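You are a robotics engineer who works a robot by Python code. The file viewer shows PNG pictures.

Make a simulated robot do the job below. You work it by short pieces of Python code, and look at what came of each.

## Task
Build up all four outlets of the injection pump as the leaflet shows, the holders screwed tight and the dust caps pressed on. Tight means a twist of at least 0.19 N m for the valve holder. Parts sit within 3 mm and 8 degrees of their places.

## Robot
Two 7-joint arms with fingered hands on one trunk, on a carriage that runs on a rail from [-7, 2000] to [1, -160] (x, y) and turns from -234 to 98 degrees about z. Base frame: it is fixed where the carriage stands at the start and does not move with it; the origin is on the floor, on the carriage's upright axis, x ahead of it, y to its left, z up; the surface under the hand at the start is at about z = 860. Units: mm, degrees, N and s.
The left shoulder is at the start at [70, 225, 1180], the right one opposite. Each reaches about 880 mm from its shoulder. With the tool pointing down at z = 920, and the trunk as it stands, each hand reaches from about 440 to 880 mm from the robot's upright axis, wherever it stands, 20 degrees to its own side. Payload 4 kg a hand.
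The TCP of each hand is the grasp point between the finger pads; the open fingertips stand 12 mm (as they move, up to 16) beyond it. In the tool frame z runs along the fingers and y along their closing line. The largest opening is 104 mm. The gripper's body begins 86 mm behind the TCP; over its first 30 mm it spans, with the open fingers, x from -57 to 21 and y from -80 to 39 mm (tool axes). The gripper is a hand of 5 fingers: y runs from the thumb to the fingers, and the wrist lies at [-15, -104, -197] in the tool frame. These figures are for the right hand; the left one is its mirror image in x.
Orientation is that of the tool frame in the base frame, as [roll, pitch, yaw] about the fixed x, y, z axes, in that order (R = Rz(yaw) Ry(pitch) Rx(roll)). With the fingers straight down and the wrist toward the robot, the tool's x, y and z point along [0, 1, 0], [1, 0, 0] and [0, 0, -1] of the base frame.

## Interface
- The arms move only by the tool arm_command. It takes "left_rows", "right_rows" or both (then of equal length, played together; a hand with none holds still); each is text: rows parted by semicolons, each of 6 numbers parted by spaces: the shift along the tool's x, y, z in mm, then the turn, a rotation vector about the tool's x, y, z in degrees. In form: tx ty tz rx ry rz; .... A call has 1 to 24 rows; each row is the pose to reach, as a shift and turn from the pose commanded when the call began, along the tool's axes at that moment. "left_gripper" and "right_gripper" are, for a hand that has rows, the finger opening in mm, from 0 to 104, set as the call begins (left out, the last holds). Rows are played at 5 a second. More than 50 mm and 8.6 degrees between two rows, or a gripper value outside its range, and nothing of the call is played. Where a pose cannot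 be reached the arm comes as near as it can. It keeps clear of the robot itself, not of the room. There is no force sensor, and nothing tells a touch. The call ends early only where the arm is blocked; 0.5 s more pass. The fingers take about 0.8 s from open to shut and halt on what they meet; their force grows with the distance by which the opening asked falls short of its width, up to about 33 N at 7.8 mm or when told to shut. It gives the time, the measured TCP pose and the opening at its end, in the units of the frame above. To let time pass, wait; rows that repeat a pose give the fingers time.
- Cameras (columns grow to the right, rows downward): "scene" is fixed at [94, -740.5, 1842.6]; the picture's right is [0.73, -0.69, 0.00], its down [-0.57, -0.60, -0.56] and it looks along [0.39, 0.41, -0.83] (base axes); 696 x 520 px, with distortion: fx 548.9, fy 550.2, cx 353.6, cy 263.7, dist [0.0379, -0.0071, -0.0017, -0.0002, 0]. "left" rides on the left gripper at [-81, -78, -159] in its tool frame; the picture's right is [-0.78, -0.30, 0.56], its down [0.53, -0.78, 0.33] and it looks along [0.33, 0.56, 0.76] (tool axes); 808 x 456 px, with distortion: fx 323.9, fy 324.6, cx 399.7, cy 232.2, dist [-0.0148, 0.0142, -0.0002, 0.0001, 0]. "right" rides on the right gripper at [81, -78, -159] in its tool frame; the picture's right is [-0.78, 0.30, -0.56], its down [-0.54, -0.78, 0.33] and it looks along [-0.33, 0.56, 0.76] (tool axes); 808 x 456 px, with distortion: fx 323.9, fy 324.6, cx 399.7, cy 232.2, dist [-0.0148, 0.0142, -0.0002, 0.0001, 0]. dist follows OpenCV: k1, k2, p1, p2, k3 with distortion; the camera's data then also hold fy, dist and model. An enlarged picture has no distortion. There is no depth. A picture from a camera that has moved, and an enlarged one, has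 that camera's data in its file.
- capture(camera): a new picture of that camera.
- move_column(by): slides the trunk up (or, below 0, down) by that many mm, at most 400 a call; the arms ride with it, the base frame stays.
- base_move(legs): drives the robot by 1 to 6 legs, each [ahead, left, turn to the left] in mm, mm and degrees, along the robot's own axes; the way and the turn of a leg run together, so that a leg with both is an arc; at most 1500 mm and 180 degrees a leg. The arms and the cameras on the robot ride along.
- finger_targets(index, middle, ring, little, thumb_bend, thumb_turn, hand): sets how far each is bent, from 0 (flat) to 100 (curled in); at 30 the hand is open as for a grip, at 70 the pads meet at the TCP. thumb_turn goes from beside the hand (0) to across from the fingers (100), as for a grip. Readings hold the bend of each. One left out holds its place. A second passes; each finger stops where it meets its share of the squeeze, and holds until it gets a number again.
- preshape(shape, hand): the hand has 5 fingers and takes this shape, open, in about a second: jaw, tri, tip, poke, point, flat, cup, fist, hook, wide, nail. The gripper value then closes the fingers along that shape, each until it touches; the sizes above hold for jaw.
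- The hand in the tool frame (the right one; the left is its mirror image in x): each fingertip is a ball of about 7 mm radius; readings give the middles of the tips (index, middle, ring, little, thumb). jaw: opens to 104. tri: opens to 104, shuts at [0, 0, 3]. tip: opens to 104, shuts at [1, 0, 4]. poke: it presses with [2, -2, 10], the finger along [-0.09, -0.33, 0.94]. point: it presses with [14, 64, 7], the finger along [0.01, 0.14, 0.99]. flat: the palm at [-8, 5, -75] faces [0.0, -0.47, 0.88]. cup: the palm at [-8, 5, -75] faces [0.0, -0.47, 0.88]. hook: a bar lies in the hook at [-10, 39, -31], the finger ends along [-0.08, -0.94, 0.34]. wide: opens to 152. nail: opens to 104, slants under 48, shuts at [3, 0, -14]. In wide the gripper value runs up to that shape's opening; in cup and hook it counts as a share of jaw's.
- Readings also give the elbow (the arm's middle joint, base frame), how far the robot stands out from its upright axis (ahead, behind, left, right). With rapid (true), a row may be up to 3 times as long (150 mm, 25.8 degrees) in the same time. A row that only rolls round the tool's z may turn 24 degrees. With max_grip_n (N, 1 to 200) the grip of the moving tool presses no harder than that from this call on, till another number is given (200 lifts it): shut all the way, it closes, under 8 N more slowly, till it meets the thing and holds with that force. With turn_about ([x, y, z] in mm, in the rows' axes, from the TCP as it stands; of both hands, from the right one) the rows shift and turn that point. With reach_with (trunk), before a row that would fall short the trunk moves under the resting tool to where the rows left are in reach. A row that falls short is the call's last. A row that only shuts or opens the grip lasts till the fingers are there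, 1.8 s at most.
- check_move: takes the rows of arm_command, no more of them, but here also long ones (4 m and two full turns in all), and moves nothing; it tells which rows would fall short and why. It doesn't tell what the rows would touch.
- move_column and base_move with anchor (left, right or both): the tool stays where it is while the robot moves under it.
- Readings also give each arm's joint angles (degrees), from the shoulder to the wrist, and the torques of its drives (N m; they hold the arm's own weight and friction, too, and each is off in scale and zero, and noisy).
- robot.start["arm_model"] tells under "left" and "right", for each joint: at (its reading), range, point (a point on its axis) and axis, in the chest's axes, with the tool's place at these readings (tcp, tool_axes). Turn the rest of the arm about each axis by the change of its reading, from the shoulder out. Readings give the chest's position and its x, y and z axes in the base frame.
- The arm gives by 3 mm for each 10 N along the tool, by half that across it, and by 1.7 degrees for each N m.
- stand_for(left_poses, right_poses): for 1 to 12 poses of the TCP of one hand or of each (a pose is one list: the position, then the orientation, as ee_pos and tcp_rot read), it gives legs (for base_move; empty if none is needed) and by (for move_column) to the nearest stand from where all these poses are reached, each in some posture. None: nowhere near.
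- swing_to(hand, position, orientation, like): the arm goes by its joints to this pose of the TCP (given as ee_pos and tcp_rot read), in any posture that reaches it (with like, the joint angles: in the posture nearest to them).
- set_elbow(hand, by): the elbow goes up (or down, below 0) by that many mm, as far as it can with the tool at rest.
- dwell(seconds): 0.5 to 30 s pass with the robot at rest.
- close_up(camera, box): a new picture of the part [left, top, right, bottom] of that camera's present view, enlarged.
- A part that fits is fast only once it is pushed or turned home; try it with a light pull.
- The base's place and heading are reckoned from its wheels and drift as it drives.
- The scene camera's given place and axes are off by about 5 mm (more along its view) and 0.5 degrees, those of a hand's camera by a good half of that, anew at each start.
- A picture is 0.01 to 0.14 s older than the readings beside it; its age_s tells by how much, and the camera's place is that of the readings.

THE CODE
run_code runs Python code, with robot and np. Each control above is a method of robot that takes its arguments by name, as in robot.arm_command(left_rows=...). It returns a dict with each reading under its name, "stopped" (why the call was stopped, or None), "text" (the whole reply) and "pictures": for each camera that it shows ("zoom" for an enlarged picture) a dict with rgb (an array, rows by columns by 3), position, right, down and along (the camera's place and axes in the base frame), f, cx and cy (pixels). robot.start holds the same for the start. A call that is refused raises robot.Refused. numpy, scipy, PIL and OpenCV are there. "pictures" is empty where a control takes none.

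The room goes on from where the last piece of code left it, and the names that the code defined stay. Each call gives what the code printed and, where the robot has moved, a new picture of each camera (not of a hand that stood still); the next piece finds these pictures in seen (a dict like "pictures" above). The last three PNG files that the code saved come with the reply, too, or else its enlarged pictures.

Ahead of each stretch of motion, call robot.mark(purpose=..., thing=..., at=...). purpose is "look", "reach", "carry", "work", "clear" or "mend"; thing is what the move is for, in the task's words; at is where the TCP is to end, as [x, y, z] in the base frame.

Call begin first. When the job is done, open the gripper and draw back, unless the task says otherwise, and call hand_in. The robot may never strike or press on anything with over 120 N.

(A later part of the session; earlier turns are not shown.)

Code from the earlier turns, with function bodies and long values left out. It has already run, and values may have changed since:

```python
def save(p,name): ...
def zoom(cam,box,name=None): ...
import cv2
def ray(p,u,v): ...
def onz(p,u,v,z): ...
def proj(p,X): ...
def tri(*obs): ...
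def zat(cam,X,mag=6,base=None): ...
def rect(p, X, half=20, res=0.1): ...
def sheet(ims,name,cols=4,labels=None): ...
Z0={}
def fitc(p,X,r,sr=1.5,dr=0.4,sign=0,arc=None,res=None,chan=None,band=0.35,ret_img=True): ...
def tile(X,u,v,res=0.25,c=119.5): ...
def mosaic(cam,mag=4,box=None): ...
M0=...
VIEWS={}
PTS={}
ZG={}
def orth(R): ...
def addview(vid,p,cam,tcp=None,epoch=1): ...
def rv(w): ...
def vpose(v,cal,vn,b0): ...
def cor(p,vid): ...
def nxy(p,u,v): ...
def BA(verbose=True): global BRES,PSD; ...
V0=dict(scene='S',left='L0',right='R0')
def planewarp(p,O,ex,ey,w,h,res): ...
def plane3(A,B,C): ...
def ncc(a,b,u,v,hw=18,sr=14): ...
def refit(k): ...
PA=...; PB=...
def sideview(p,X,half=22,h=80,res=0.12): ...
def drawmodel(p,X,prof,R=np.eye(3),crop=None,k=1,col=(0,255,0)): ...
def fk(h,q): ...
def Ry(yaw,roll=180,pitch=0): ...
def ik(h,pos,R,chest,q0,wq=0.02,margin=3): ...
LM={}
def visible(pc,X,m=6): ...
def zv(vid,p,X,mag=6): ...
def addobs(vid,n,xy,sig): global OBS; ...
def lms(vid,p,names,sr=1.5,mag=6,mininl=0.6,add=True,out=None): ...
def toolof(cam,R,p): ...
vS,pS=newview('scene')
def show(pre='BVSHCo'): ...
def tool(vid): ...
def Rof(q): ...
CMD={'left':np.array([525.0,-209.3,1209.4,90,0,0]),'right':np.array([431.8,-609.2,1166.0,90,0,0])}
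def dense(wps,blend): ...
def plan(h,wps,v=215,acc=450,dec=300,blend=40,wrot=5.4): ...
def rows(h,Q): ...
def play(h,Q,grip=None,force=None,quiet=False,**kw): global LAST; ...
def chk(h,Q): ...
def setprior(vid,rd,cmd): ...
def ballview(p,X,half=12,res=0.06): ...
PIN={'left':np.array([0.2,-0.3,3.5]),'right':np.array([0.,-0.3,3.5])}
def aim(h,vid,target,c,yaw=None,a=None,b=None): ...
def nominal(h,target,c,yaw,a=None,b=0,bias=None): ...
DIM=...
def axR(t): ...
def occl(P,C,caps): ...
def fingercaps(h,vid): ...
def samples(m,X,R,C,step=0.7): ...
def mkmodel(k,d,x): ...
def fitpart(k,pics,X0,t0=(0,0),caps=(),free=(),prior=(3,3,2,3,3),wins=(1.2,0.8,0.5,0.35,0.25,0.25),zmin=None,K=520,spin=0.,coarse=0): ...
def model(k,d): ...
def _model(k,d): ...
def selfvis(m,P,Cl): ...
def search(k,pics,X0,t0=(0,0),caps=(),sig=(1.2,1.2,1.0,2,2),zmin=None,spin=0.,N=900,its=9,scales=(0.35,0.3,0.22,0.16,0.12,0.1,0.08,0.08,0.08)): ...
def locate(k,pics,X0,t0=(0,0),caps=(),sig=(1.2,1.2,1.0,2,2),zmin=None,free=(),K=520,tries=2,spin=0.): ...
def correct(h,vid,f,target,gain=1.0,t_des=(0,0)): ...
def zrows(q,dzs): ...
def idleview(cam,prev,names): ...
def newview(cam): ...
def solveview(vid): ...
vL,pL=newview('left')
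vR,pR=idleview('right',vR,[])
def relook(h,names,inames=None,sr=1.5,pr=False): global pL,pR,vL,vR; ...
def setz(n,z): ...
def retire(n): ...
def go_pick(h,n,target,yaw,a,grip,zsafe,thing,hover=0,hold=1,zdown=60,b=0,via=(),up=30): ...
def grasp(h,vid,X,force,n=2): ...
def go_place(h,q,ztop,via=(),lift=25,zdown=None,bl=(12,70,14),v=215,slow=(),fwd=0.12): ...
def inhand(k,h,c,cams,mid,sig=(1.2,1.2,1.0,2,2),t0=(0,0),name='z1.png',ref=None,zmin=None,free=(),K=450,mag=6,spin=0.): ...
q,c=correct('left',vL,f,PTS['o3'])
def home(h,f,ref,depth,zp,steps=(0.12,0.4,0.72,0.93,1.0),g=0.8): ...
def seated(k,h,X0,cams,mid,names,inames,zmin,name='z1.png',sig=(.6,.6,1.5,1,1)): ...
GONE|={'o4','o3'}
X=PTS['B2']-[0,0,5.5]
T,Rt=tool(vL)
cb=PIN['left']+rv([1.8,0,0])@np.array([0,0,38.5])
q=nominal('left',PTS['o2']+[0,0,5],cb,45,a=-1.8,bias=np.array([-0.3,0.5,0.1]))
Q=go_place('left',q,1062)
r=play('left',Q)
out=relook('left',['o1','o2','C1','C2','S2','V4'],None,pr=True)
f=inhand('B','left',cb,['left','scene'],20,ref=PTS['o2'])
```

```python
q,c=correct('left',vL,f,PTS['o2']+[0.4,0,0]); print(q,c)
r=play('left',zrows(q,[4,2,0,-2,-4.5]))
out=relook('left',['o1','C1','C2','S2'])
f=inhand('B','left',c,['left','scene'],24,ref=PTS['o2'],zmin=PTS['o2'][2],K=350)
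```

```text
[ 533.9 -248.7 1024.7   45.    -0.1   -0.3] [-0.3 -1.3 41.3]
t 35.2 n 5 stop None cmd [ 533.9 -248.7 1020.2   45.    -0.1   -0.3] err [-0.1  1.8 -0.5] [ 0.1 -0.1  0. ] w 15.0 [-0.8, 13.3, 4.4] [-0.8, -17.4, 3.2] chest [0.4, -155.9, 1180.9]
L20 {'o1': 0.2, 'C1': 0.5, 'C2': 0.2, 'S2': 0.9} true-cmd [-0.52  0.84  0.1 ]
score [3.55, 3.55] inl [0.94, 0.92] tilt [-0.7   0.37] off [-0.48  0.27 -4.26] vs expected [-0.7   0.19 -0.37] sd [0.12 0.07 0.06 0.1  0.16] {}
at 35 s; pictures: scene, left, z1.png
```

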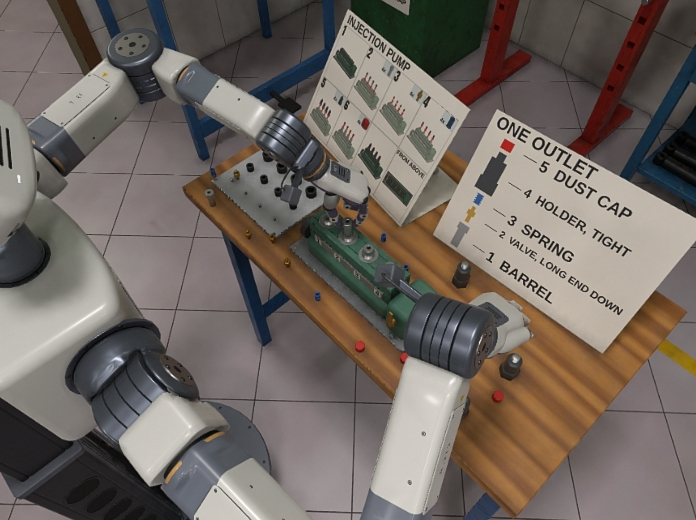

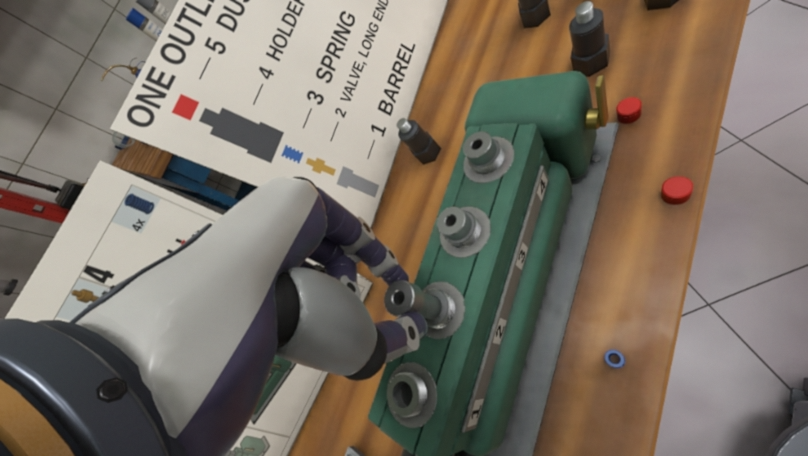

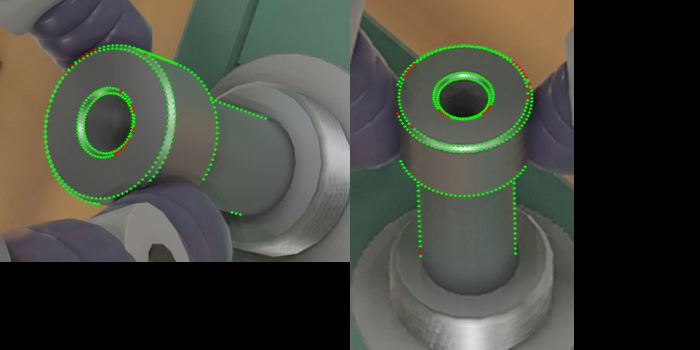

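```python
r=home('left',f,PTS['o2'],32.0,38)
f=seated('B','left',PTS['o2']-[0,0,32],['left','scene'],38,['o1','C1','C2','S2'],None,PTS['o2'][2])
assert abs(f['X'][2]-(PTS['o2'][2]-32))<0.8
GONE|={'o2'}
X=PTS['B1']-[0,0,5.5]
PIN['left']=np.array([-0.5,0.2,3.4])
Q=go_pick('left','B1',X,72,-1.8,36,1030,'barrel',via=[[490,-100,1028,56,-1.8,0]]); print(Q[:,:4].T)
robot.mark(purpose='reach',thing='barrel',at=Q[-1,:3].tolist())
r=play('left',Q,grip=36); print(r['left_joint angles'])
out=relook('left',['B1','V4','V3','V2','S1','V1'],pr=True,sr=2)
T,Rt=tool(vL); print(Rt.T@(X-T)-PIN['left'])
sheet([cv2.resize(i,(180,180),interpolation=cv2.INTER_AREA) for i in out[0]],'z2.png',8,out[1])
```

```text
t 36.5 n 5 stop None cmd [ 534.1 -249.3  992.5   45.    -0.1   -0.3] err [-1.  -0.6  1. ] [ 0.  -0.1  0.1] w 15.0 [-0.8, 13.3, 4.4] [-0.8, -17.4, 3.2] chest [0.1, -155.9, 1180.9]
L21 {'o1': 0.1, 'C1': 0.7, 'C2': 0.7, 'S2': 0.6} true-cmd [-0.16  0.52  0.8 ]
score [3.71, 3.71] inl [0.93, 0.91] tilt [0.46 0.17] off [0.15 0.08 0.57] vs expected [ 0.16  0.05 -0.57] sd [0.16 0.15 0.07 0.2  0.19] {}
[[ 534.1  534.1  532.2  520.8  509.   497.1  485.   472.9  460.7  448.6  436.4  426.2  424.   424.   424. ]
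 [-249.3 -249.3 -242.8 -204.4 -164.4 -124.5  -85.2  -46.7   -8.8   29.    66.9   98.8  105.7  105.7  105.7]
 [ 992.5 1002.6 1027.2 1029.4 1028.9 1026.9 1020.7 1010.4  998.   985.5  973.   953.5  925.4  907.2  900.3]
 [  45.    45.    45.5   48.3   51.3   54.2   57.2   60.1   63.1   66.    69.    71.5   72.    72.    72. ]]
t 40.6 n 15 stop None cmd [424.  105.7 900.3  72.   -1.8   0. ] err [-1.1 -0.6  0.1] [-0.2  0.2 -0.2] w 35.5 [1.1, 25.0, 4.4] [-0.2, -25.1, 3.2] chest [0.2, -156.6, 1181.1]
[82.4, 82.4, -101.9, 136.6, -135.4, 49.4, -127.9]
L22 {'B1': 0.3, 'V3': 0.3, 'V2': 0.5} true-cmd [0.3  1.35 0.02]
['L22 B1 r10.02 i0.73', 'L22 V3 r2.19 i0.82', 'L22 V2 r2.19 i0.94', 'L22 S1 r3.82 i0.35 X', 'L22 V1 r2.31 i0.33 X']
[-1.4 -0.1  0.4]
at 41 s; pictures: scene, left, z1.png, z2.png
```

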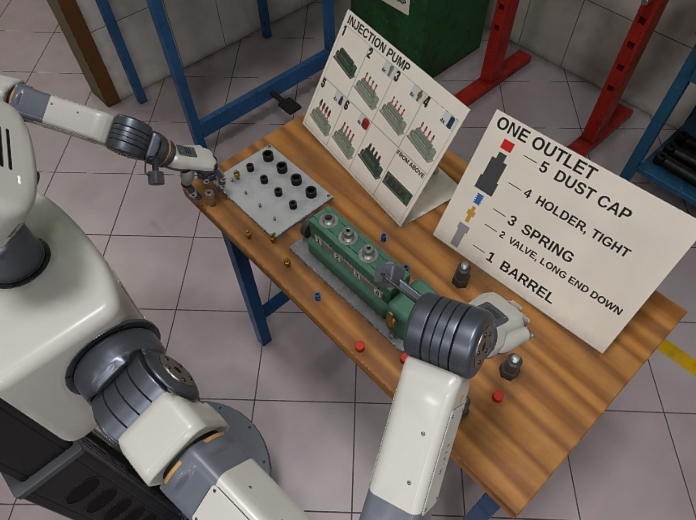

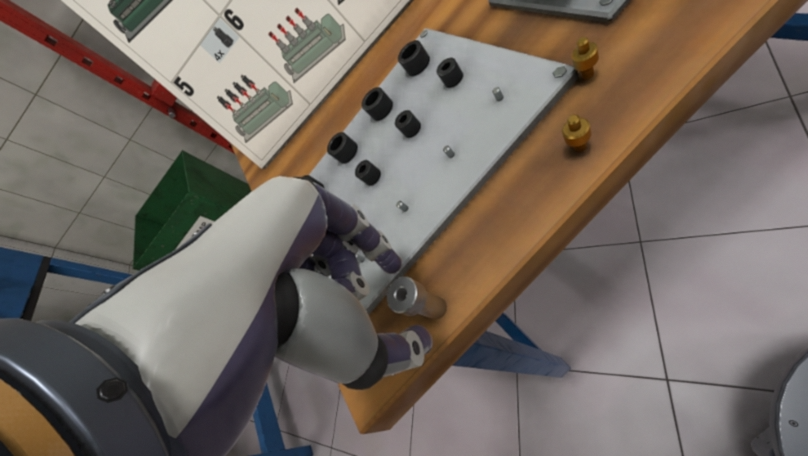

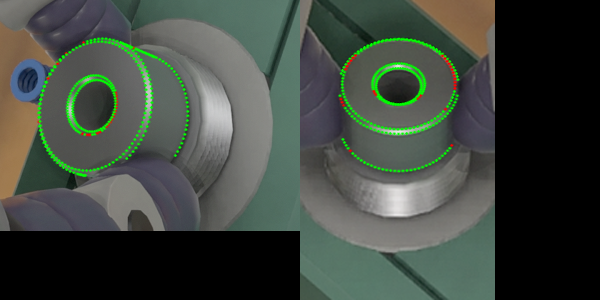

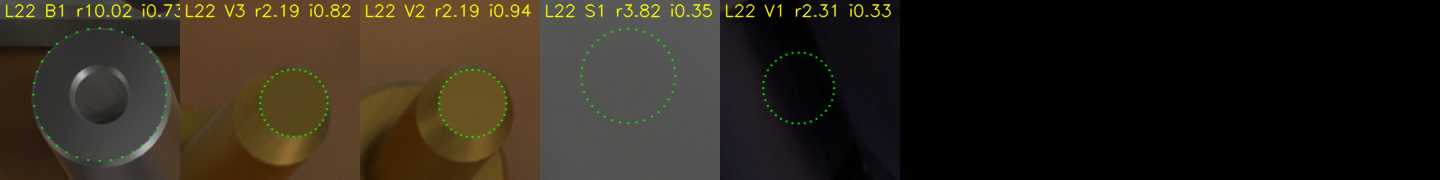

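```python
BA(False); show('VSo'); print(tool(vL)[0]-CMD['left'][:3])
ims=[]
DIM['V'].update(L=30,rs=3.5,z1=13,z2=22,rc=7.0,rp=3.0,ch=0.8)
for n in ('V2','V3'):
    X0=PTS[n]-[0,0,30]
    pics=[zv(vL,pL,X0+[0,0,15],6),zv('S',pS,X0+[0,0,15],8),cor(Z0[n,'left'],'L0')]
    f=locate('V',pics,X0,sig=(.4,.4,.5,.3,.3),free=('L','rs','z1','z2','rc','rp','ch'),K=450)
    with np.printoptions(precision=2): print(n,f['score'],f['inl'],f['X'],f['t'],{a:float(b) for a,b in f['dims'].items()})
    ims+=f['ims']
sheet(ims,'z1.png',3)
for i in (2,3):
    X0=PTS['o%d'%i]-[0,0,32]
    f=locate('B',[zv('S',pS,X0+[0,0,40],8)],X0,sig=(.4,.4,.1,.2,.2),zmin=X0[2]+32)
    with np.printoptions(precision=2): print(i,f['inl'],f['X']+axR(f['t'])@[0,0,44]-PTS['o%d'%i])
```

```text
V1 [509.5 120.6 897.9] V2 [425.2 -33.1 888.2] V3 [457.4 -79.1 888.1] V4 [ 440.7 -152.2  888.2]
S1 [479.  180.9 877.8] S2 [ 434.2 -258.3  877.8] S3 [ 642.  -244.2  877.8] S4 [ 616.4 -336.6  877.8]
o1 [ 532.  -190.   983.4] o2 [ 532.1 -248.1  983.4] o3 [ 532.4 -306.2  983.4] o4 [ 532.6 -364.3  983.4]
[-0.2  0.7 -0. ]
V2 [2.88, 2.88] [0.95, 0.86, 0.94] [425.23 -33.15 858.01] [-0.   -0.08] {'L': 30.1, 'rs': 3.57, 'z1': 13.11, 'z2': 22.11, 'rc': 7.16, 'rp': 3.16, 'ch': 0.98}
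V3 [3.13, 3.13] [0.93, 0.84, 0.96] [457.48 -79.18 858.02] [-0.12 -0.09] {'L': 30.06, 'rs': 3.56, 'z1': 13.03, 'z2': 22.05, 'rc': 7.16, 'rp': 3.17, 'ch': 0.97}
2 [0.81] [ 0.27 -0.44 11.99]
3 [0.81] [ 0.29 -0.07 12.01]
at 41 s; pictures: z1.png
```

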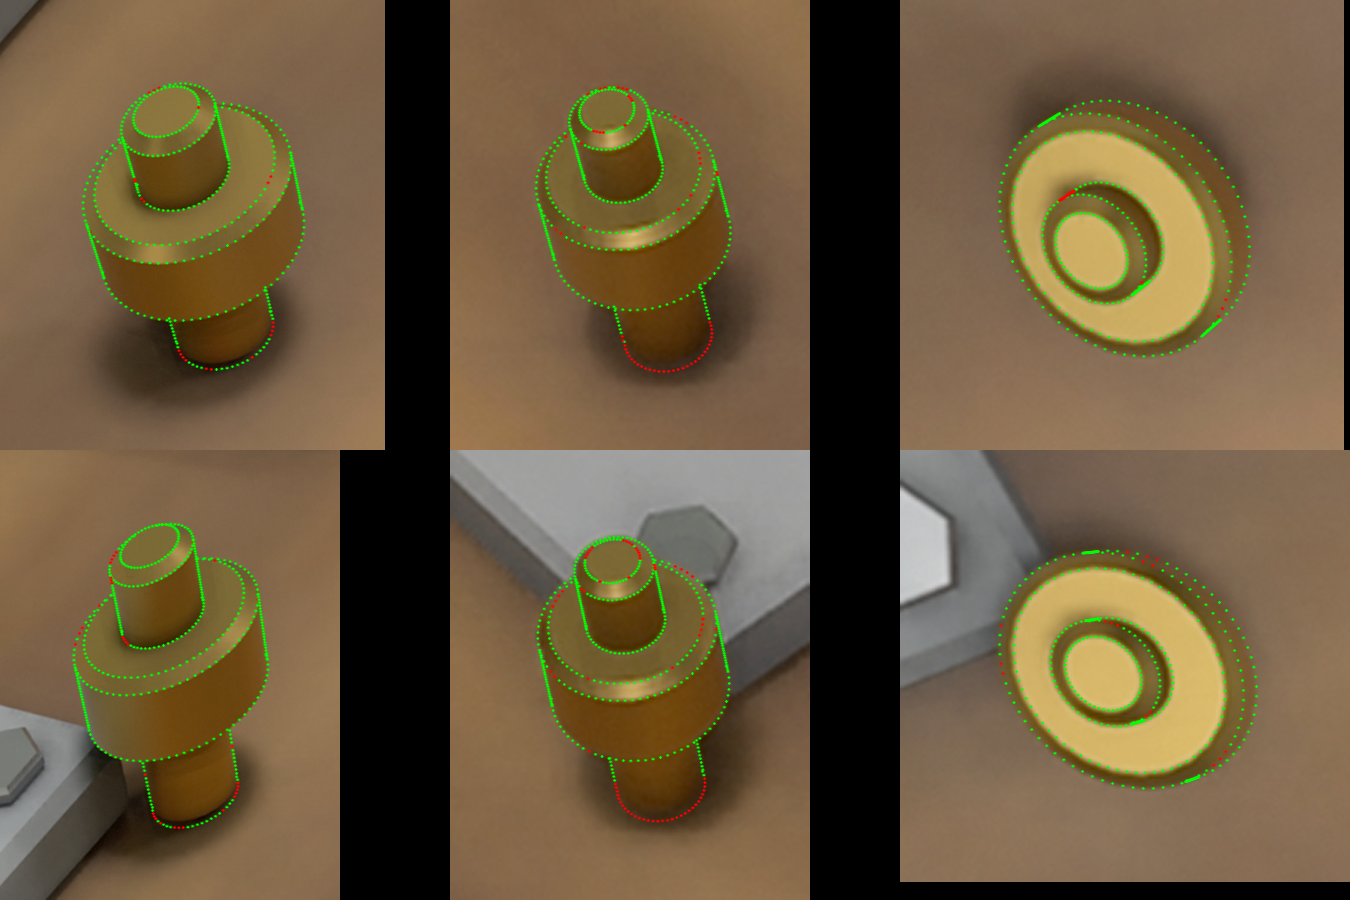

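```python
DIM['V'].update(L=30.1,rs=3.57,z1=13.05,z2=22.1,rc=7.16,rp=3.16,ch=0.98)
_m3=_model
def _model(k,d):
    m=_m3(k,d)
    if k=='V': m['out']=[(0,d['rs']-0.9),(0.9,d['rs'])]+m['out'][1:]; m['rings'][0]=(0.9,d['rs']); m['cyl'][0]=(1,)+m['cyl'][0][1:]
    return m
_lms=lms
def lms(vid,p,names,sr=1.5,mag=6,mininl=0.6,add=True,out=None):
    names=[n for n in names if n not in GONE]
    res=_lms(vid,p,[n for n in names if 'model' not in LM[n]],sr,mag,mininl,add,out)
    pc=cor(p,vid); h=VIEWS[vid]['cam']
    for n in names:
        L=LM[n]
        if 'model' not in L or not visible(pc,PTS[n],10): continue
        k=L['model']; H=DIM[k]['L']; X0=PTS[n]-[0,0,H]; z=zv(vid,p,PTS[n]-[0,0,7],mag if h!='scene' else 8)
        try: f=locate(k,[z],X0,sig=(sr*.6,sr*.6,.03,.15,.15),zmin=PTS[n][2]-L.get('vis',H+1),caps=fingercaps(h,vid) if h!='scene' else (),K=240,tries=1)
        except Exception as e: print(n,'fit failed',type(e)); continue
        top=f['X']+axR(f['t'])@[0,0,H]; ok=f['inl'][0]>=0.62; f['top']=top; res[n]=f
        if ok and add: addobs(vid,n,nxy(z,*proj(z,top)[0]),0.1*(1 if f['inl'][0]>0.8 else 2)*(1.5 if vid=='S' else 1)/np.linalg.norm(top-z['position']))
        if out is not None: out[0].append(f['ims'][0]); out[1].append('%s %s i%.2f%s'%(vid,n,f['inl'][0],'' if ok else ' X'))
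    return res
for n in ('V1','V2','V3','V4'): LM[n]=dict(model='V')
LM['B1']=dict(model='B')
for i in (1,2,3,4):
    PTS['b%d'%i]=PTS['o%d'%i]+[0,0,12]; LM['b%d'%i]=dict(model='B',vis=11.9); ZG['b%d'%i]='b'
lms('S',pS,['b2','b3','V1','V2','V3','V4'],sr=1.2)
lms(vL,pL,['B1','V2','V3']); print(solveview(vL)); 
res=lms('S',pS,['B1']); 
if res: PTS['B1']=res['B1']['top']; print(solveview(vL))
X=PTS['B1']-[0,0,5.5]
r=grasp('left',vL,X,8,n=1); retire('B1')
assert 10<r['left_gripper_width']<23
cb=PIN['left']+rv([1.8,0,0])@np.array([0,0,38.5])
q=nominal('left',PTS['o1']+[0,0,5],cb,45,a=-1.8,bias=np.array([-0.3,0.5,0.1]))
Q=go_place('left',q,1062)
robot.mark(purpose='carry',thing='barrel',at=(q[:3]-[0,0,37]).tolist())
r=play('left',Q); print(r['left_joint angles'])
out=relook('left',['o1','b2','b3','C1','S2','V4'],None,pr=True)
f=inhand('B','left',cb,['left','scene'],20,ref=PTS['o1'])
```

```text
{'B1': 0.1, 'V2': 0.3, 'V3': 0.4}
{'B1': 0.9, 'V2': 0.6, 'V3': 0.3}
corr [-0.7 -1.4 -0.6]
t 41.3 n 1 stop None cmd [423.3 104.2 899.7  72.   -1.8   0. ] err [-1.   0.8 -0.1] [-0.2  0.2 -0.1] w 19.2 [0.1, 17.5, 4.3] [-0.9, -17.5, 3.2] chest [0.0, -156.6, 1181.1]
t 45.0 n 15 stop None cmd [ 532.4 -189.9 1030.2   45.    -1.8    0. ] err [-0.6  0.7 -0.7] [ 0.1 -0.1 -0.1] w 14.9 [-0.2, 14.1, 3.1] [0.6, -14.4, 3.0] chest [-0.1, -157.2, 1178.2]
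[98.8, 27.6, -92.6, 105.6, -105.8, 57.5, -140.2]
L23 {'C1': 0.9, 'S2': 2.9, 'b2': 3.5, 'b3': 1.6, 'V4': 0.7} true-cmd [-0.46  0.6  -0.8 ]
['L23 o1 r7.78 i0.53 X', 'L23 C1 r8.65 i0.67', 'L23 S2 r3.68 i0.91', 'L23 b2 i0.84', 'L23 b3 i0.90', 'L23 V4 i0.99']
score [3.71, 3.71] inl [0.95, 0.95] tilt [ 2.03 -0.06] off [0.68 0.75 4.86] vs expected [ 1.02  0.14 -0.75] sd [0.06 0.04 0.06 0.06 0.08] {}
at 45 s; pictures: scene, left, z1.png
```

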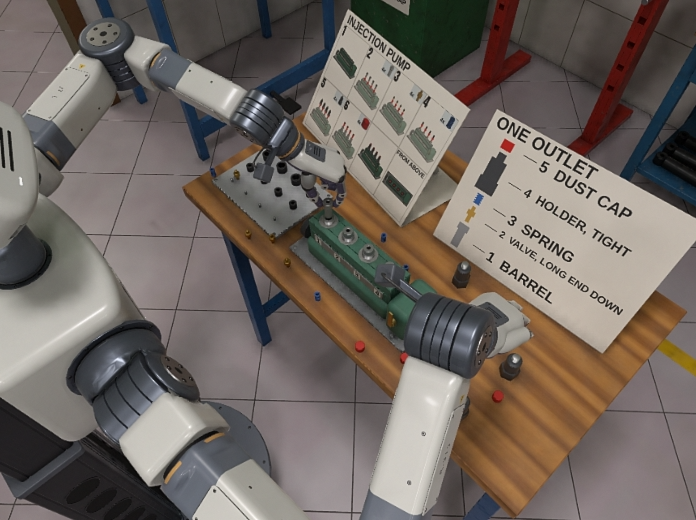

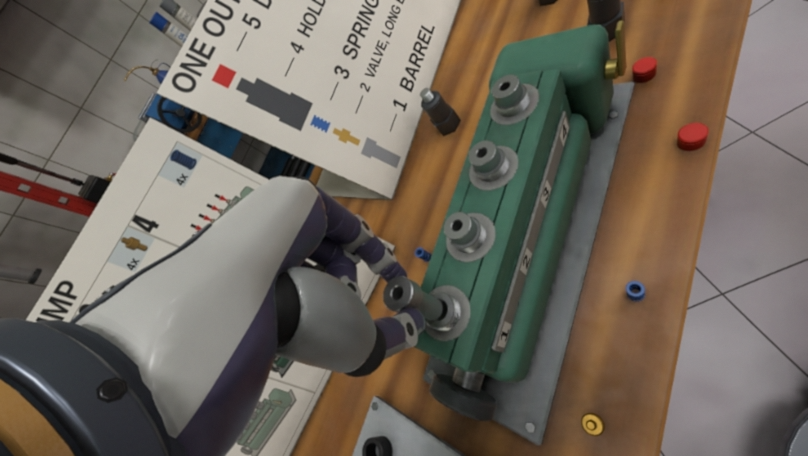

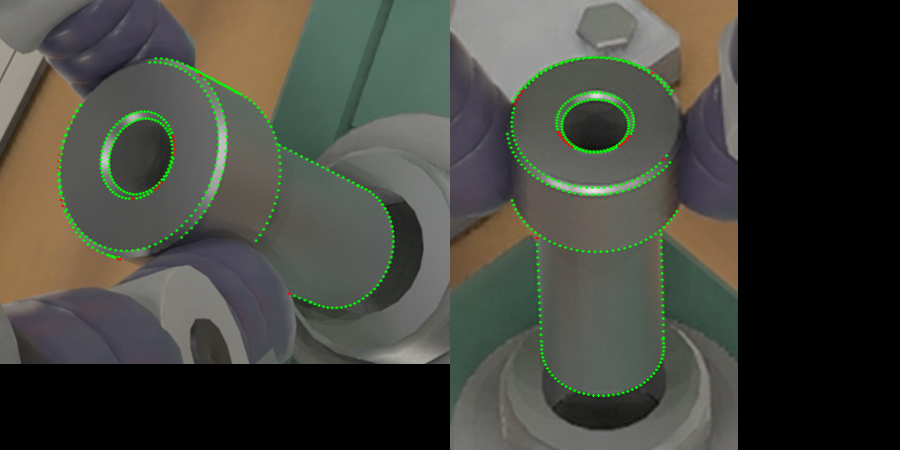

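```python
_lms(vL,pL,['o1'],sr=0.6,mininl=0.45); BA(False); print({k[1]:round(float(np.linalg.norm(v)),1) for k,v in BRES.items() if k[0]==vL},tool(vL)[0]-CMD['left'][:3]); show('bo')
f=inhand('B','left',cb,['left','scene'],20,ref=PTS['o1'],name='z2.png',K=300)
q,c=correct('left',vL,f,PTS['o1'],gain=0); print(q,c)
r=play('left',zrows(q,[3.5,1.8,0,-2,-4.5]))
out=relook('left',['b2','b3','S2','V4'])
f=inhand('B','left',c,['left','scene'],24,ref=PTS['o1'],zmin=PTS['o1'][2],K=350,t0=f['t'])
```

```text
{'C1': 1.2, 'S2': 1.0, 'b2': 0.4, 'b3': 0.2, 'V4': 0.7, 'o1': 0.6} [-0.4  0.6 -0.5]
b1 [ 532.  -190.   995.4] b2 [ 532.3 -248.6  995.5] b3 [ 532.6 -306.3  995.5] b4 [ 532.6 -364.3  995.4]
o1 [ 531.9 -190.   983.4] o2 [ 532.1 -248.1  983.4] o3 [ 532.3 -306.2  983.4] o4 [ 532.5 -364.3  983.4]
score [3.75, 3.75] inl [0.95, 0.96] tilt [ 2.04 -0.02] off [0.72 0.74 4.96] vs expected [ 1.02  0.12 -0.57] sd [0.05 0.04 0.05 0.06 0.07] {}
[ 531.7 -190.7 1025.2   45.    -1.8   -0. ] [ 0.5 -0.9 41.3]
t 46.2 n 5 stop None cmd [ 531.7 -190.7 1020.7   45.    -1.8   -0. ] err [ 0.3  1.3 -0.7] [ 0.1 -0.1 -0.1] w 14.9 [-1.4, 15.1, 4.2] [-0.6, -15.9, 3.3] chest [-0.1, -157.2, 1178.2]
L24 {'S2': 0.9, 'b2': 0.8, 'b3': 0.4, 'V4': 0.7} true-cmd [-0.34  0.44  0.39]
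score [3.53, 3.53] inl [0.95, 0.87] tilt [1.98 0.01] off [-0.63 -0.36 -3.4 ] vs expected [-0.7  -0.27 -0.21] sd [0.11 0.08 0.06 0.11 0.16] {}
at 46 s; pictures: scene, left, z2.png, z1.png
```

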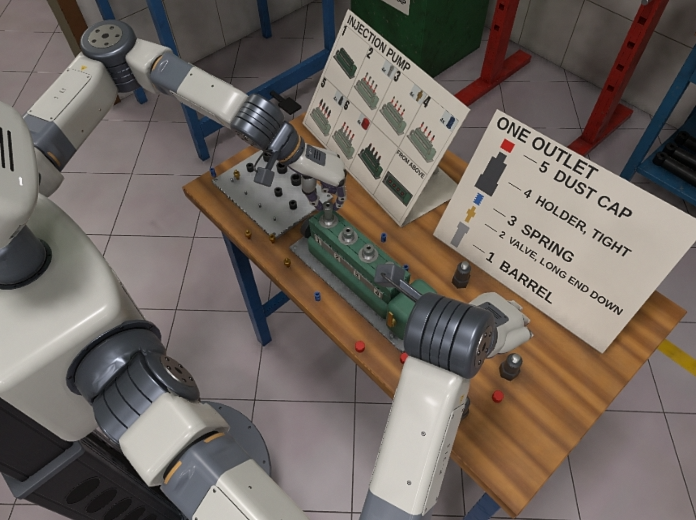

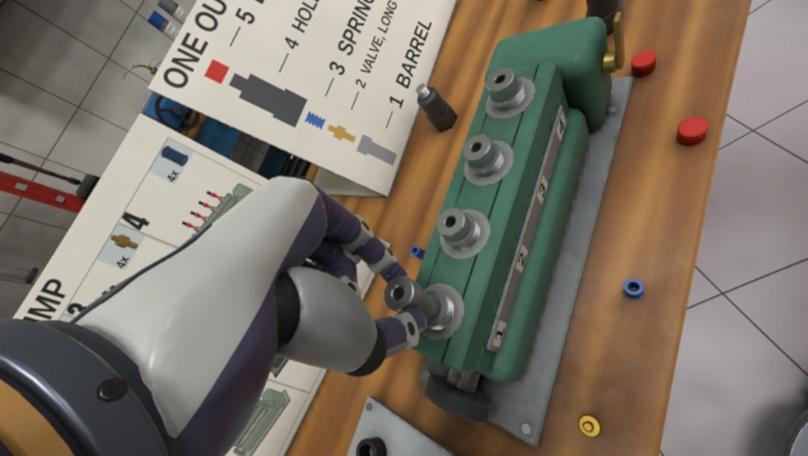

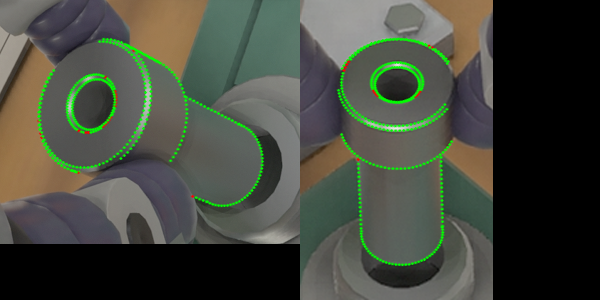

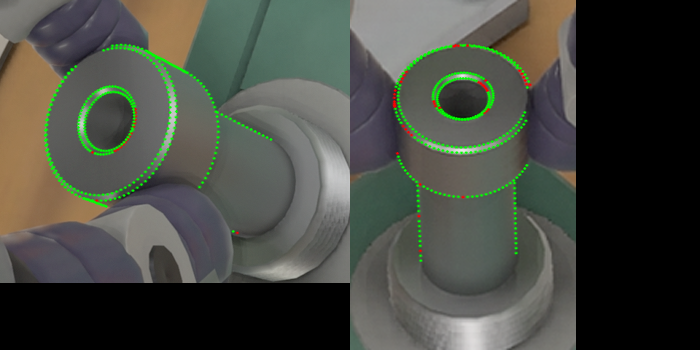

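```python
r=home('left',f,PTS['o1'],32.0,38)
f=seated('B','left',PTS['o1']-[0,0,32],['left','scene'],38,['b2','b3','S2','V4','C1'],None,PTS['o1'][2],name='z3.png')
GONE|={'o1'}
T,Rt=tool(vL)
zl=zv(vL,pL,T+Rt@[10,10,-35],3); zs=zv('S',pS,T+Rt@[0,-20,-70],4)
save(zl,'z1.png'); save(zs,'z2.png')
```

```text
t 47.5 n 5 stop None cmd [ 532.2 -189.3  992.1   45.    -1.8   -0. ] err [-0.9 -0.6  1. ] [ 0.1 -0.2 -0.1] w 14.9 [-1.4, 15.1, 4.2] [-0.6, -15.9, 3.3] chest [-0.6, -157.0, 1178.2]
L25 {'S2': 0.2, 'C1': 1.2, 'b2': 0.6, 'b3': 0.4, 'V4': 0.7} true-cmd [-0.34  0.29  1.42]
score [3.82, 3.82] inl [0.96, 0.92] tilt [1.41 0.07] off [-0.    0.54  0.78] vs expected [ 0.37 -0.36 -0.79] sd [0.14 0.14 0.06 0.19 0.18] {}
at 47 s; pictures: scene, left, z3.png, z1.png, z2.png
```

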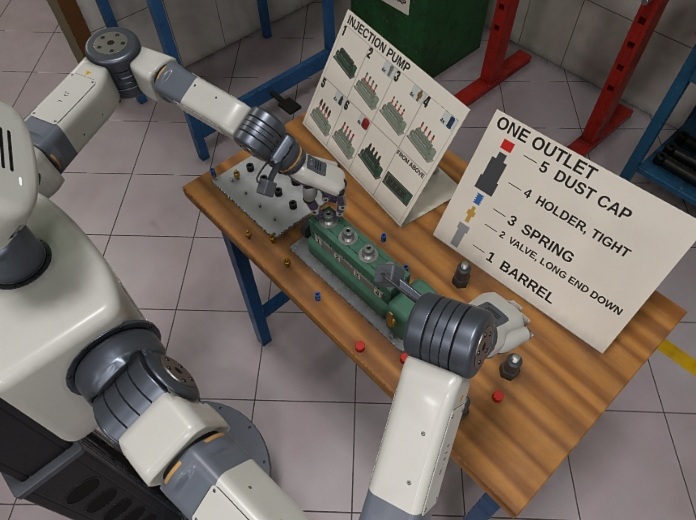

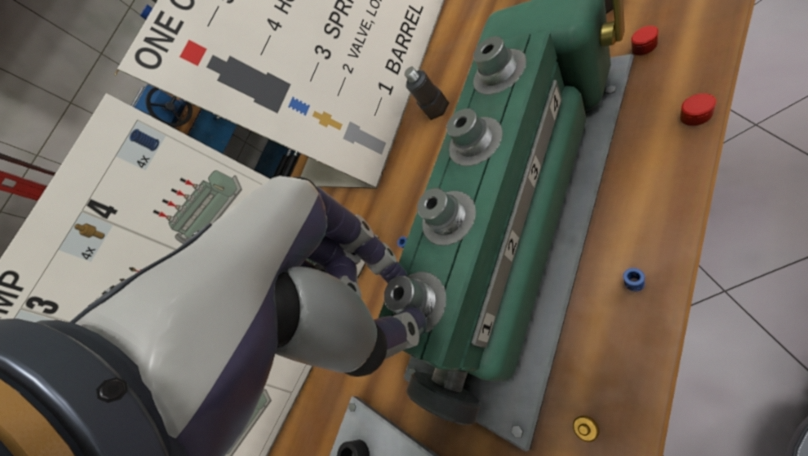

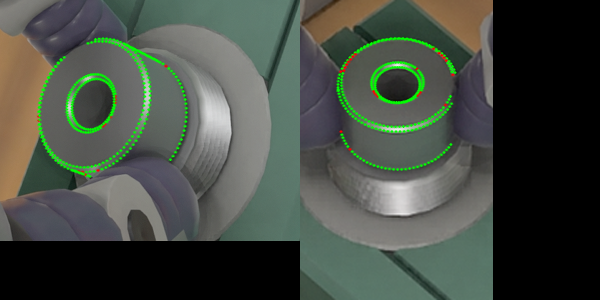

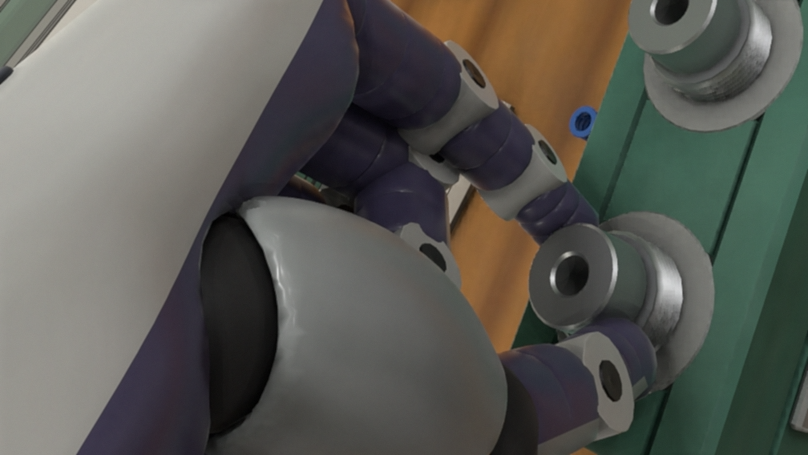

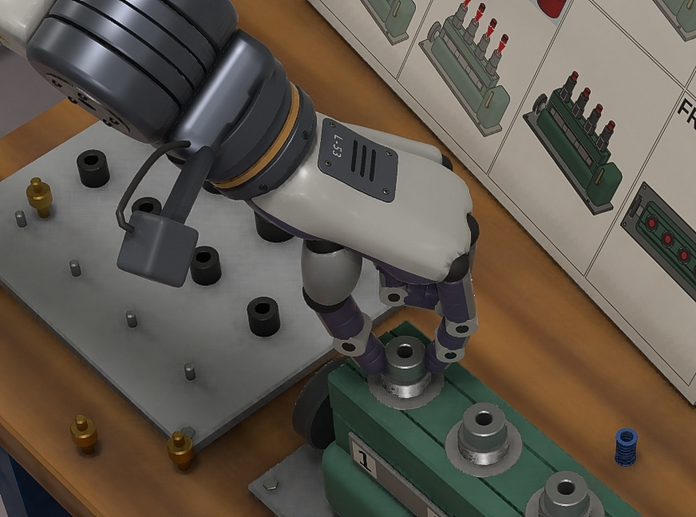

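```python
for nm,a,b in (('midDIP',(433,257),(394,297)),('idxDIP',(547,152),(451,355)),('idxPIP',(473,73),(461,328)),('thDIP',(612,381),(348,347))):
    X,e=tri((zl,*a),(zs,*b)); print(nm,Rt.T@(X-T),e)
MC={c:cor(M0[c],V0[c]) for c in M0}
def topview(p,z,x0,x1,y0,y1,res=0.5,grid=20):
    im,_=planewarp(p,np.array([x1,y1,z],float),np.array([0,-1.,0]),np.array([-1.,0,0]),y1-y0,x1-x0,res); im=np.ascontiguousarray(im)
    for x in range(int(np.ceil(x0/grid)*grid),x1,grid):
        v=int((x1-x)/res); im[v,::4]=(255,255,0); cv2.putText(im,str(x),(0,v-2),0,0.35,(255,255,0),1)
    for y in range(int(np.ceil(y0/grid)*grid)+grid,y1,grid):
        u=int((y1-y)/res); im[::4,u]=(255,255,0); cv2.putText(im,str(y),(u+1,10),0,0.33,(255,255,0),1)
    return im
ML2=cor(pL,vL)
sheet([topview(MC['left'],868,400,660,-280,200,0.45)],'z1.png',1)
sm=cor(zoom('scene',[195,140,300,220]),'S')
print('pin',onz(sm,*proj(sm,[490,117,878])[0],878))
sheet([topview(sm,878,460,580,60,180,0.25,10)],'z2.png',1)
```

```text
midDIP [  2.7  -1.4 -39.1] [0.1, 0.1]
idxDIP [-7.1 25.1 -6.8] [0.1, 0.1]
idxPIP [-10.9  31.7 -32.2] [0.1, 0.1]
thDIP [ -8.6 -25.5 -14.5] [0.1, 0.1]
Traceback (most recent call last):
  File "code41", line 13, in <module>
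    sheet([topview(MC['left'],868,400,660,-280,200,0.45)],'z1.png',1)
           ~~~~~~~^^^^^^^^^^^^^^^^^^^^^^^^^^^^^^^^^^^^^^
  File "code41", line 8, in topview
    v=int((x1-x)/res); im[v,::4]=(255,255,0); cv2.putText(im,str(x),(0,v-2),0,0.35,(255,255,0),1)
                       ~~^^^^^^^
IndexError: index 577 is out of bounds for axis 0 with size 577
at 47 s; pictures: none, as the robot has not moved
```

```python
def topview(p,z,x0,x1,y0,y1,res=0.5,grid=20):
    im,_=planewarp(p,np.array([x1,y1,z],float),np.array([0,-1.,0]),np.array([-1.,0,0]),y1-y0,x1-x0,res); im=np.ascontiguousarray(im)
    for x in range(int(np.ceil(x0/grid)*grid)+grid,x1,grid):
        v=int((x1-x)/res); im[v,::4]=(255,255,0); cv2.putText(im,str(x),(0,v-2),0,0.35,(255,255,0),1)
    for y in range(int(np.ceil(y0/grid)*grid)+grid,y1,grid):
        u=int((y1-y)/res); im[::4,u]=(255,255,0); cv2.putText(im,str(y),(u+1,10),0,0.33,(255,255,0),1)
    return im
sm=cor(zoom('scene',[195,140,300,220]),'S')
sheet([topview(MC['left'],868,400,600,-280,-20,0.45),topview(sm,878,470,580,60,180,0.25,10)],'z1.png',2)
for nm,a,b in (('top front left',(920,765),(62,262)),('top back left',(842,653),(190,182))):
    print(nm,tri((MC['left'],2*a[0],2*a[1]),(MC['right'],2*b[0],2*b[1])))
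sheet([topview(MC['right'],965,440,620,-500,-300,0.45),topview(MC['right'],915,440,620,-500,-300,0.45)],'z2.png',2)
```

```text
top front left (array([ 506.1, -159. ,  968.8]), [0.1, 0.1])
top back left (array([ 558.4, -160.3,  971.9]), [0.5, 0.5])
at 47 s; pictures: z1.png, z2.png
```

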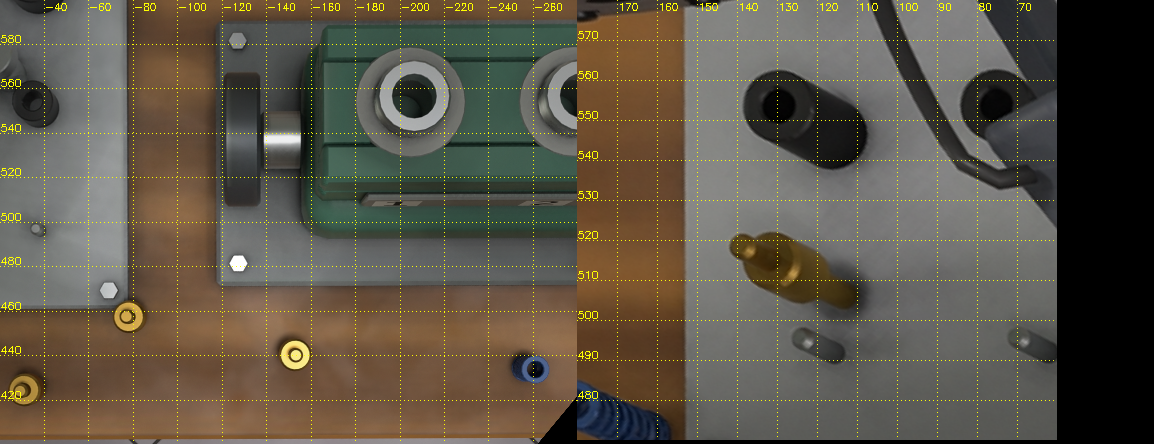

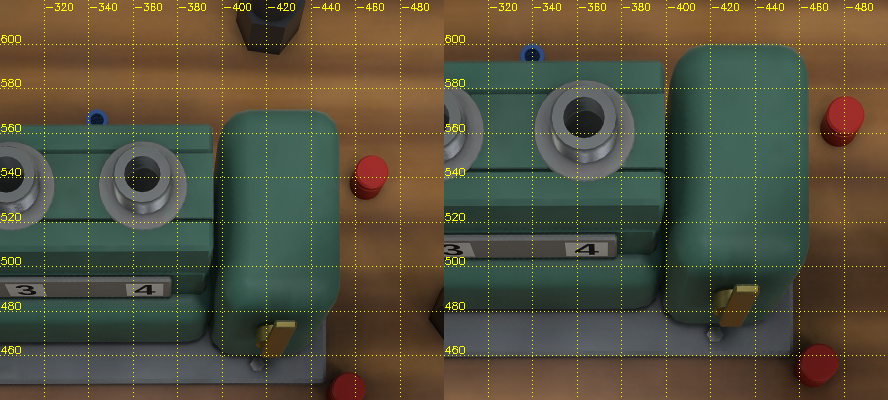

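```python
ZT=858.0
def handsph(h,w):
    s=[('itip',(0,w/2+7,4),7.3),('idip',(0,w/2+15,-7),9),('imid',(2,w/2+17,-20),9),('ipip',(4,w/3+25,-32),10),('iprox',(5,w/5+27,-53),11),('imcp',(6,28,-75),14),
       ('ttip',(0,-w/2-7.5,3),8.2),('tdip',(0,-w/2-16,-14),10),('tprox',(0,-w/3-24,-34),11),('tbase',(0,-38,-58),16),('tbase2',(0,-40,-85),20)]
    for x,k in ((-10,0),(-26,6),(-43,12)): s+=[('cdip',(x,-1,-40-k),9),('cmid',(x,12,-41-k),9),('cpip',(x,25,-42-k),11),('cprox',(x,26,-62-k/2),12),('cmcp',(x,25,-82),15)]
    s+=[('palm',(-33,-8,-108),25),('palm',(-3,-8,-108),25),('palm',(-15,-50,-135),34),('flange',(-15,-75,-160),44),('wrist',(-15,-104,-197),58),('cam',(86,-86,-170),26)]
    P=np.array([a[1] for a in s],float)
    if h=='left': P[:,0]*=-1
    return [a[0] for a in s],P,np.array([a[2] for a in s])
BOX={'table':([410,-800,800],[960,185,ZT]),'tray':([461,-78,ZT],[637,153,868]),'pbase':([472,-460,ZT],[592,-118,866]),'plow':([492,-400,866],[572,-155,925]),'ptop':([503,-395,900],[561,-158,974]),
 'gov':([487,-456,866],[577,-396,960]),'lever':([474,-436,890],[490,-414,945]),'flange':([502,-140,870],[562,-120,930])}
CYL={}
for i in range(4):
    CYL['sockS%d'%i]=([552,124-52.3*i],9,868,886); CYL['sockL%d'%i]=([607,124-52.3*i],12.5,868,888); CYL['pin%d'%i]=([496,124.4-53*i],2.6,868,877)
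TOPS={1:995.5,2:995.5,3:995.5,4:995.5}; TR={1:12.6,2:12.6,3:12.6,4:12.6}
def obstacles(skip=()):
    c=dict(CYL)
    for n in PTS:
        if len(n)==2 and n[0] in 'BVSHC' and n not in GONE: c[n]=(PTS[n][:2],dict(B=10.5,V=7.2,S=6,H=14,C=9.5)[n[0]],ZT,PTS[n][2])
        if len(n)==2 and n[0]=='H' and n not in GONE: c[n+'hex']=(PTS[n][:2],18.5,ZT,ZT+23)
    for i in TOPS: c['out%d'%i]=(PTS['o%d'%i][:2],TR[i],972,TOPS[i])
    return {k:v for k,v in c.items() if k not in skip}
def clear(h,Q,w,skip=(),held=None,thr=8):
    nm,P,rad=handsph(h,w)
    if held is not None:
        L,r=held; zz=np.linspace(0,L-r,4); nm=nm+['held']*4; P=np.vstack([P,np.c_[0*zz,0*zz,zz+3.5]]); rad=np.r_[rad,[r]*4]
    Q=np.vstack([CMD[h],Q]); t=np.arange(0,len(Q)-.99,0.2); D=np.stack([np.interp(t,np.arange(len(Q)),Q[:,k]) for k in range(6)],1)
    W=np.array([q[:3]+P@Rof(q).T for q in D]); ds={}
    for k,(lo,hi) in BOX.items():
        if k in skip: continue
        d=np.maximum(np.array(lo)-W,W-np.array(hi)); ds[k]=np.linalg.norm(np.maximum(d,0),axis=2)+np.minimum(d.max(2),0)-rad
    for k,(c,r,z0,z1) in obstacles(skip).items():
        d=np.stack([np.linalg.norm(W[...,:2]-c,axis=2)-r,np.maximum(z0-W[...,2],W[...,2]-z1)],-1); ds[k]=np.linalg.norm(np.maximum(d,0),axis=2)+np.minimum(d.max(2),0)-rad
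    for k in 'AB':
        X=np.array([PTS[n] for n in PTS if n.startswith('t'+k)]); m=X.mean(0); O,ex,ey=PA if k=='A' else PB; n=np.cross(ex,ey); O=O+n*((m-O)@n)
        u=(W-O)@ex; v=(W-O)@ey; ds['leaf'+k]=np.sqrt(np.maximum(np.maximum(-u,u-425),0)**2+np.maximum(np.maximum(-8-v,v-305),0)**2+((W-O)@n)**2)-rad
    o=[]
    for k,d in ds.items():
        i,j=np.unravel_index(d.argmin(),d.shape)
        if d[i,j]<thr: o.append('%s-%s %.1f@%.1f'%(k,nm[j],d[i,j],t[i]))
    print('clearance:',o); return o
PIN['left']=np.array([-0.3,0.5,3.5])
X=PTS['V3']-[0,0,30.1-18.5]
Q=go_pick('left','V3',X,45,-2.0,29,1022,'valve',zdown=125,up=25); print(Q[:,:4].T)
clear('left',Q,29,skip=('V3',))
```

```text
[[ 532.2  532.2  524.2  501.2  478.1  461.6  457.4  457.4  457.4  457.4]
 [-189.3 -189.3 -177.6 -143.4 -109.2  -84.8  -78.5  -78.5  -78.5  -78.5]
 [ 992.1 1002.2 1020.2 1015.1 1005.5  976.1  936.3  905.9  887.3  880.5]
 [  45.    45.    45.    45.    45.    45.    45.    45.    45.    45. ]]
clearance: ['ptop-ttip 6.2@0.0', 'out1-itip 1.4@0.0']
at 47 s; pictures: scene
```

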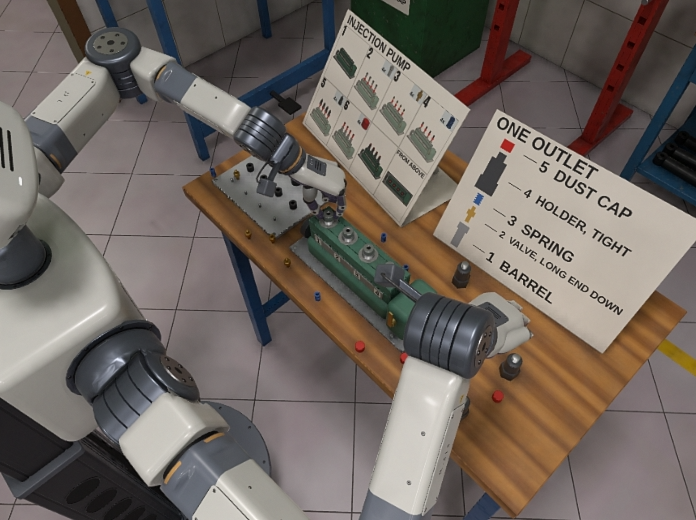

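```python
robot.mark(purpose='reach',thing='valve',at=Q[-1,:3].tolist())
r=play('left',Q,grip=29); print(r['left_joint angles'])
lms('S',pS,['b1','b2','b3'],sr=1.0)
out=relook('left',['V3','V4','V2','S2'],pr=True)
T,Rt=tool(vL); print(Rt.T@(X-T)-PIN['left'])
def tipcheck(h,cams,name='z2.png'):
    vid=vL if h=='left' else vR; T,Rt=tool(vid); ims=[]
    for cm in cams:
        v,p={'left':(vL,pL),'right':(vR,pR),'scene':('S',pS)}[cm]; ims.append(zv(v,p,T+[0,0,-4],6 if cm!='scene' else 10)['rgb'])
    sheet([cv2.resize(i,None,fx=.7,fy=.7,interpolation=cv2.INTER_AREA) for i in ims],name,len(cams))
tipcheck('left',['left','scene'])
```

```text
t 50.5 n 10 stop None cmd [457.4 -78.5 880.5  45.   -2.    0. ] err [-0.2 -0.9 -0.8] [ 0.3 -0.  -0.1] w 28.7 [-0.3, 21.5, 4.4] [0.0, -22.5, 3.5] chest [0.3, -156.1, 1183.5]
[81.7, 48.8, -102.1, 124.6, -132.7, 47.7, -133.9]
L26 {'S2': 1.8, 'V3': 0.2, 'V4': 0.2, 'V2': 0.5} true-cmd [-0.45 -0.43 -0.54]
['L26 S2 r3.62 i0.94', 'L26 V3 i0.97', 'L26 V4 i0.98', 'L26 V2 i0.99']
[ 0.5 -0.1 -0.1]
at 51 s; pictures: scene, left, z2.png
```

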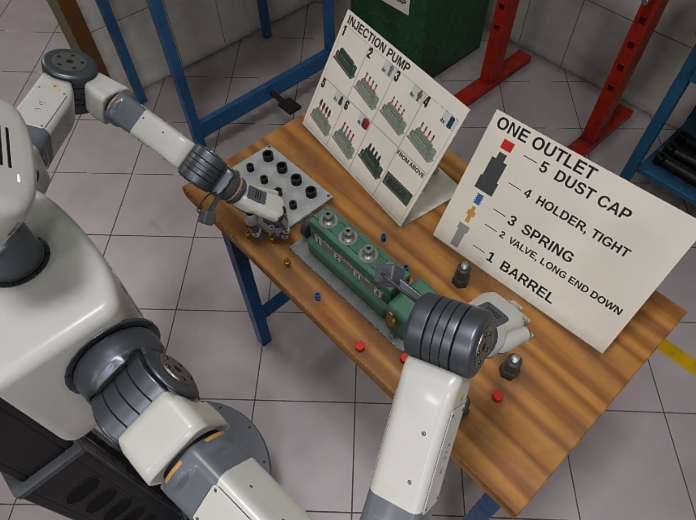

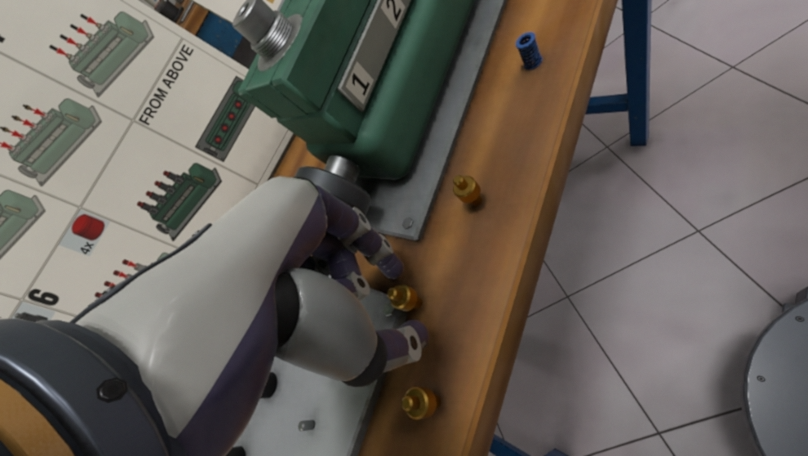

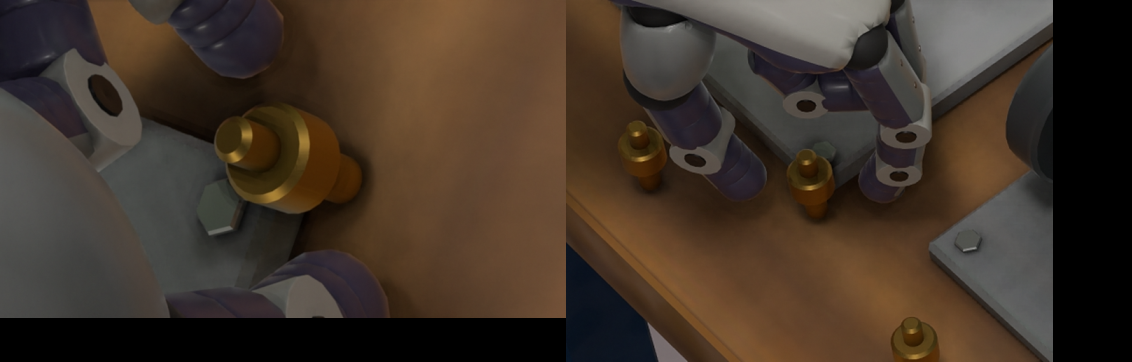

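```python
T,Rt=tool(vL); cV=Rt.T@(PTS['V3']-[0,0,30.1]-T); print(cV)
r=play('left',[CMD['left']],grip=0,force=5); retire('V3')
out=relook('left',['V4','V2','S2'])
f=inhand('V','left',cV,['left','scene'],15,ref=PTS['V3']-[0,0,30.1],sig=(1,1,.5,3,3))
```

```text
[ 0.2 -0.2 21.8]
t 52.1 n 1 stop None cmd [457.4 -78.5 880.5  45.   -2.    0. ] err [-0.5 -1.  -0.4] [ 0.2 -0.1 -0.1] w 5.9 [-1.3, 11.3, 5.3] [0.2, -14.8, 3.4] chest [0.1, -156.1, 1183.5]
L27 {'S2': 1.5, 'V4': 0.3, 'V2': 0.5} true-cmd [-0.53 -0.51 -0.41]
score [2.7, 2.7] inl [0.97, 0.91] tilt [ 0.58 -0.05] off [-0.93  0.55 -0.07] vs expected [-0.14 -1.06  0.17] sd [0.06 0.05 0.05 0.13 0.14] {}
at 52 s; pictures: scene, left, z1.png
```

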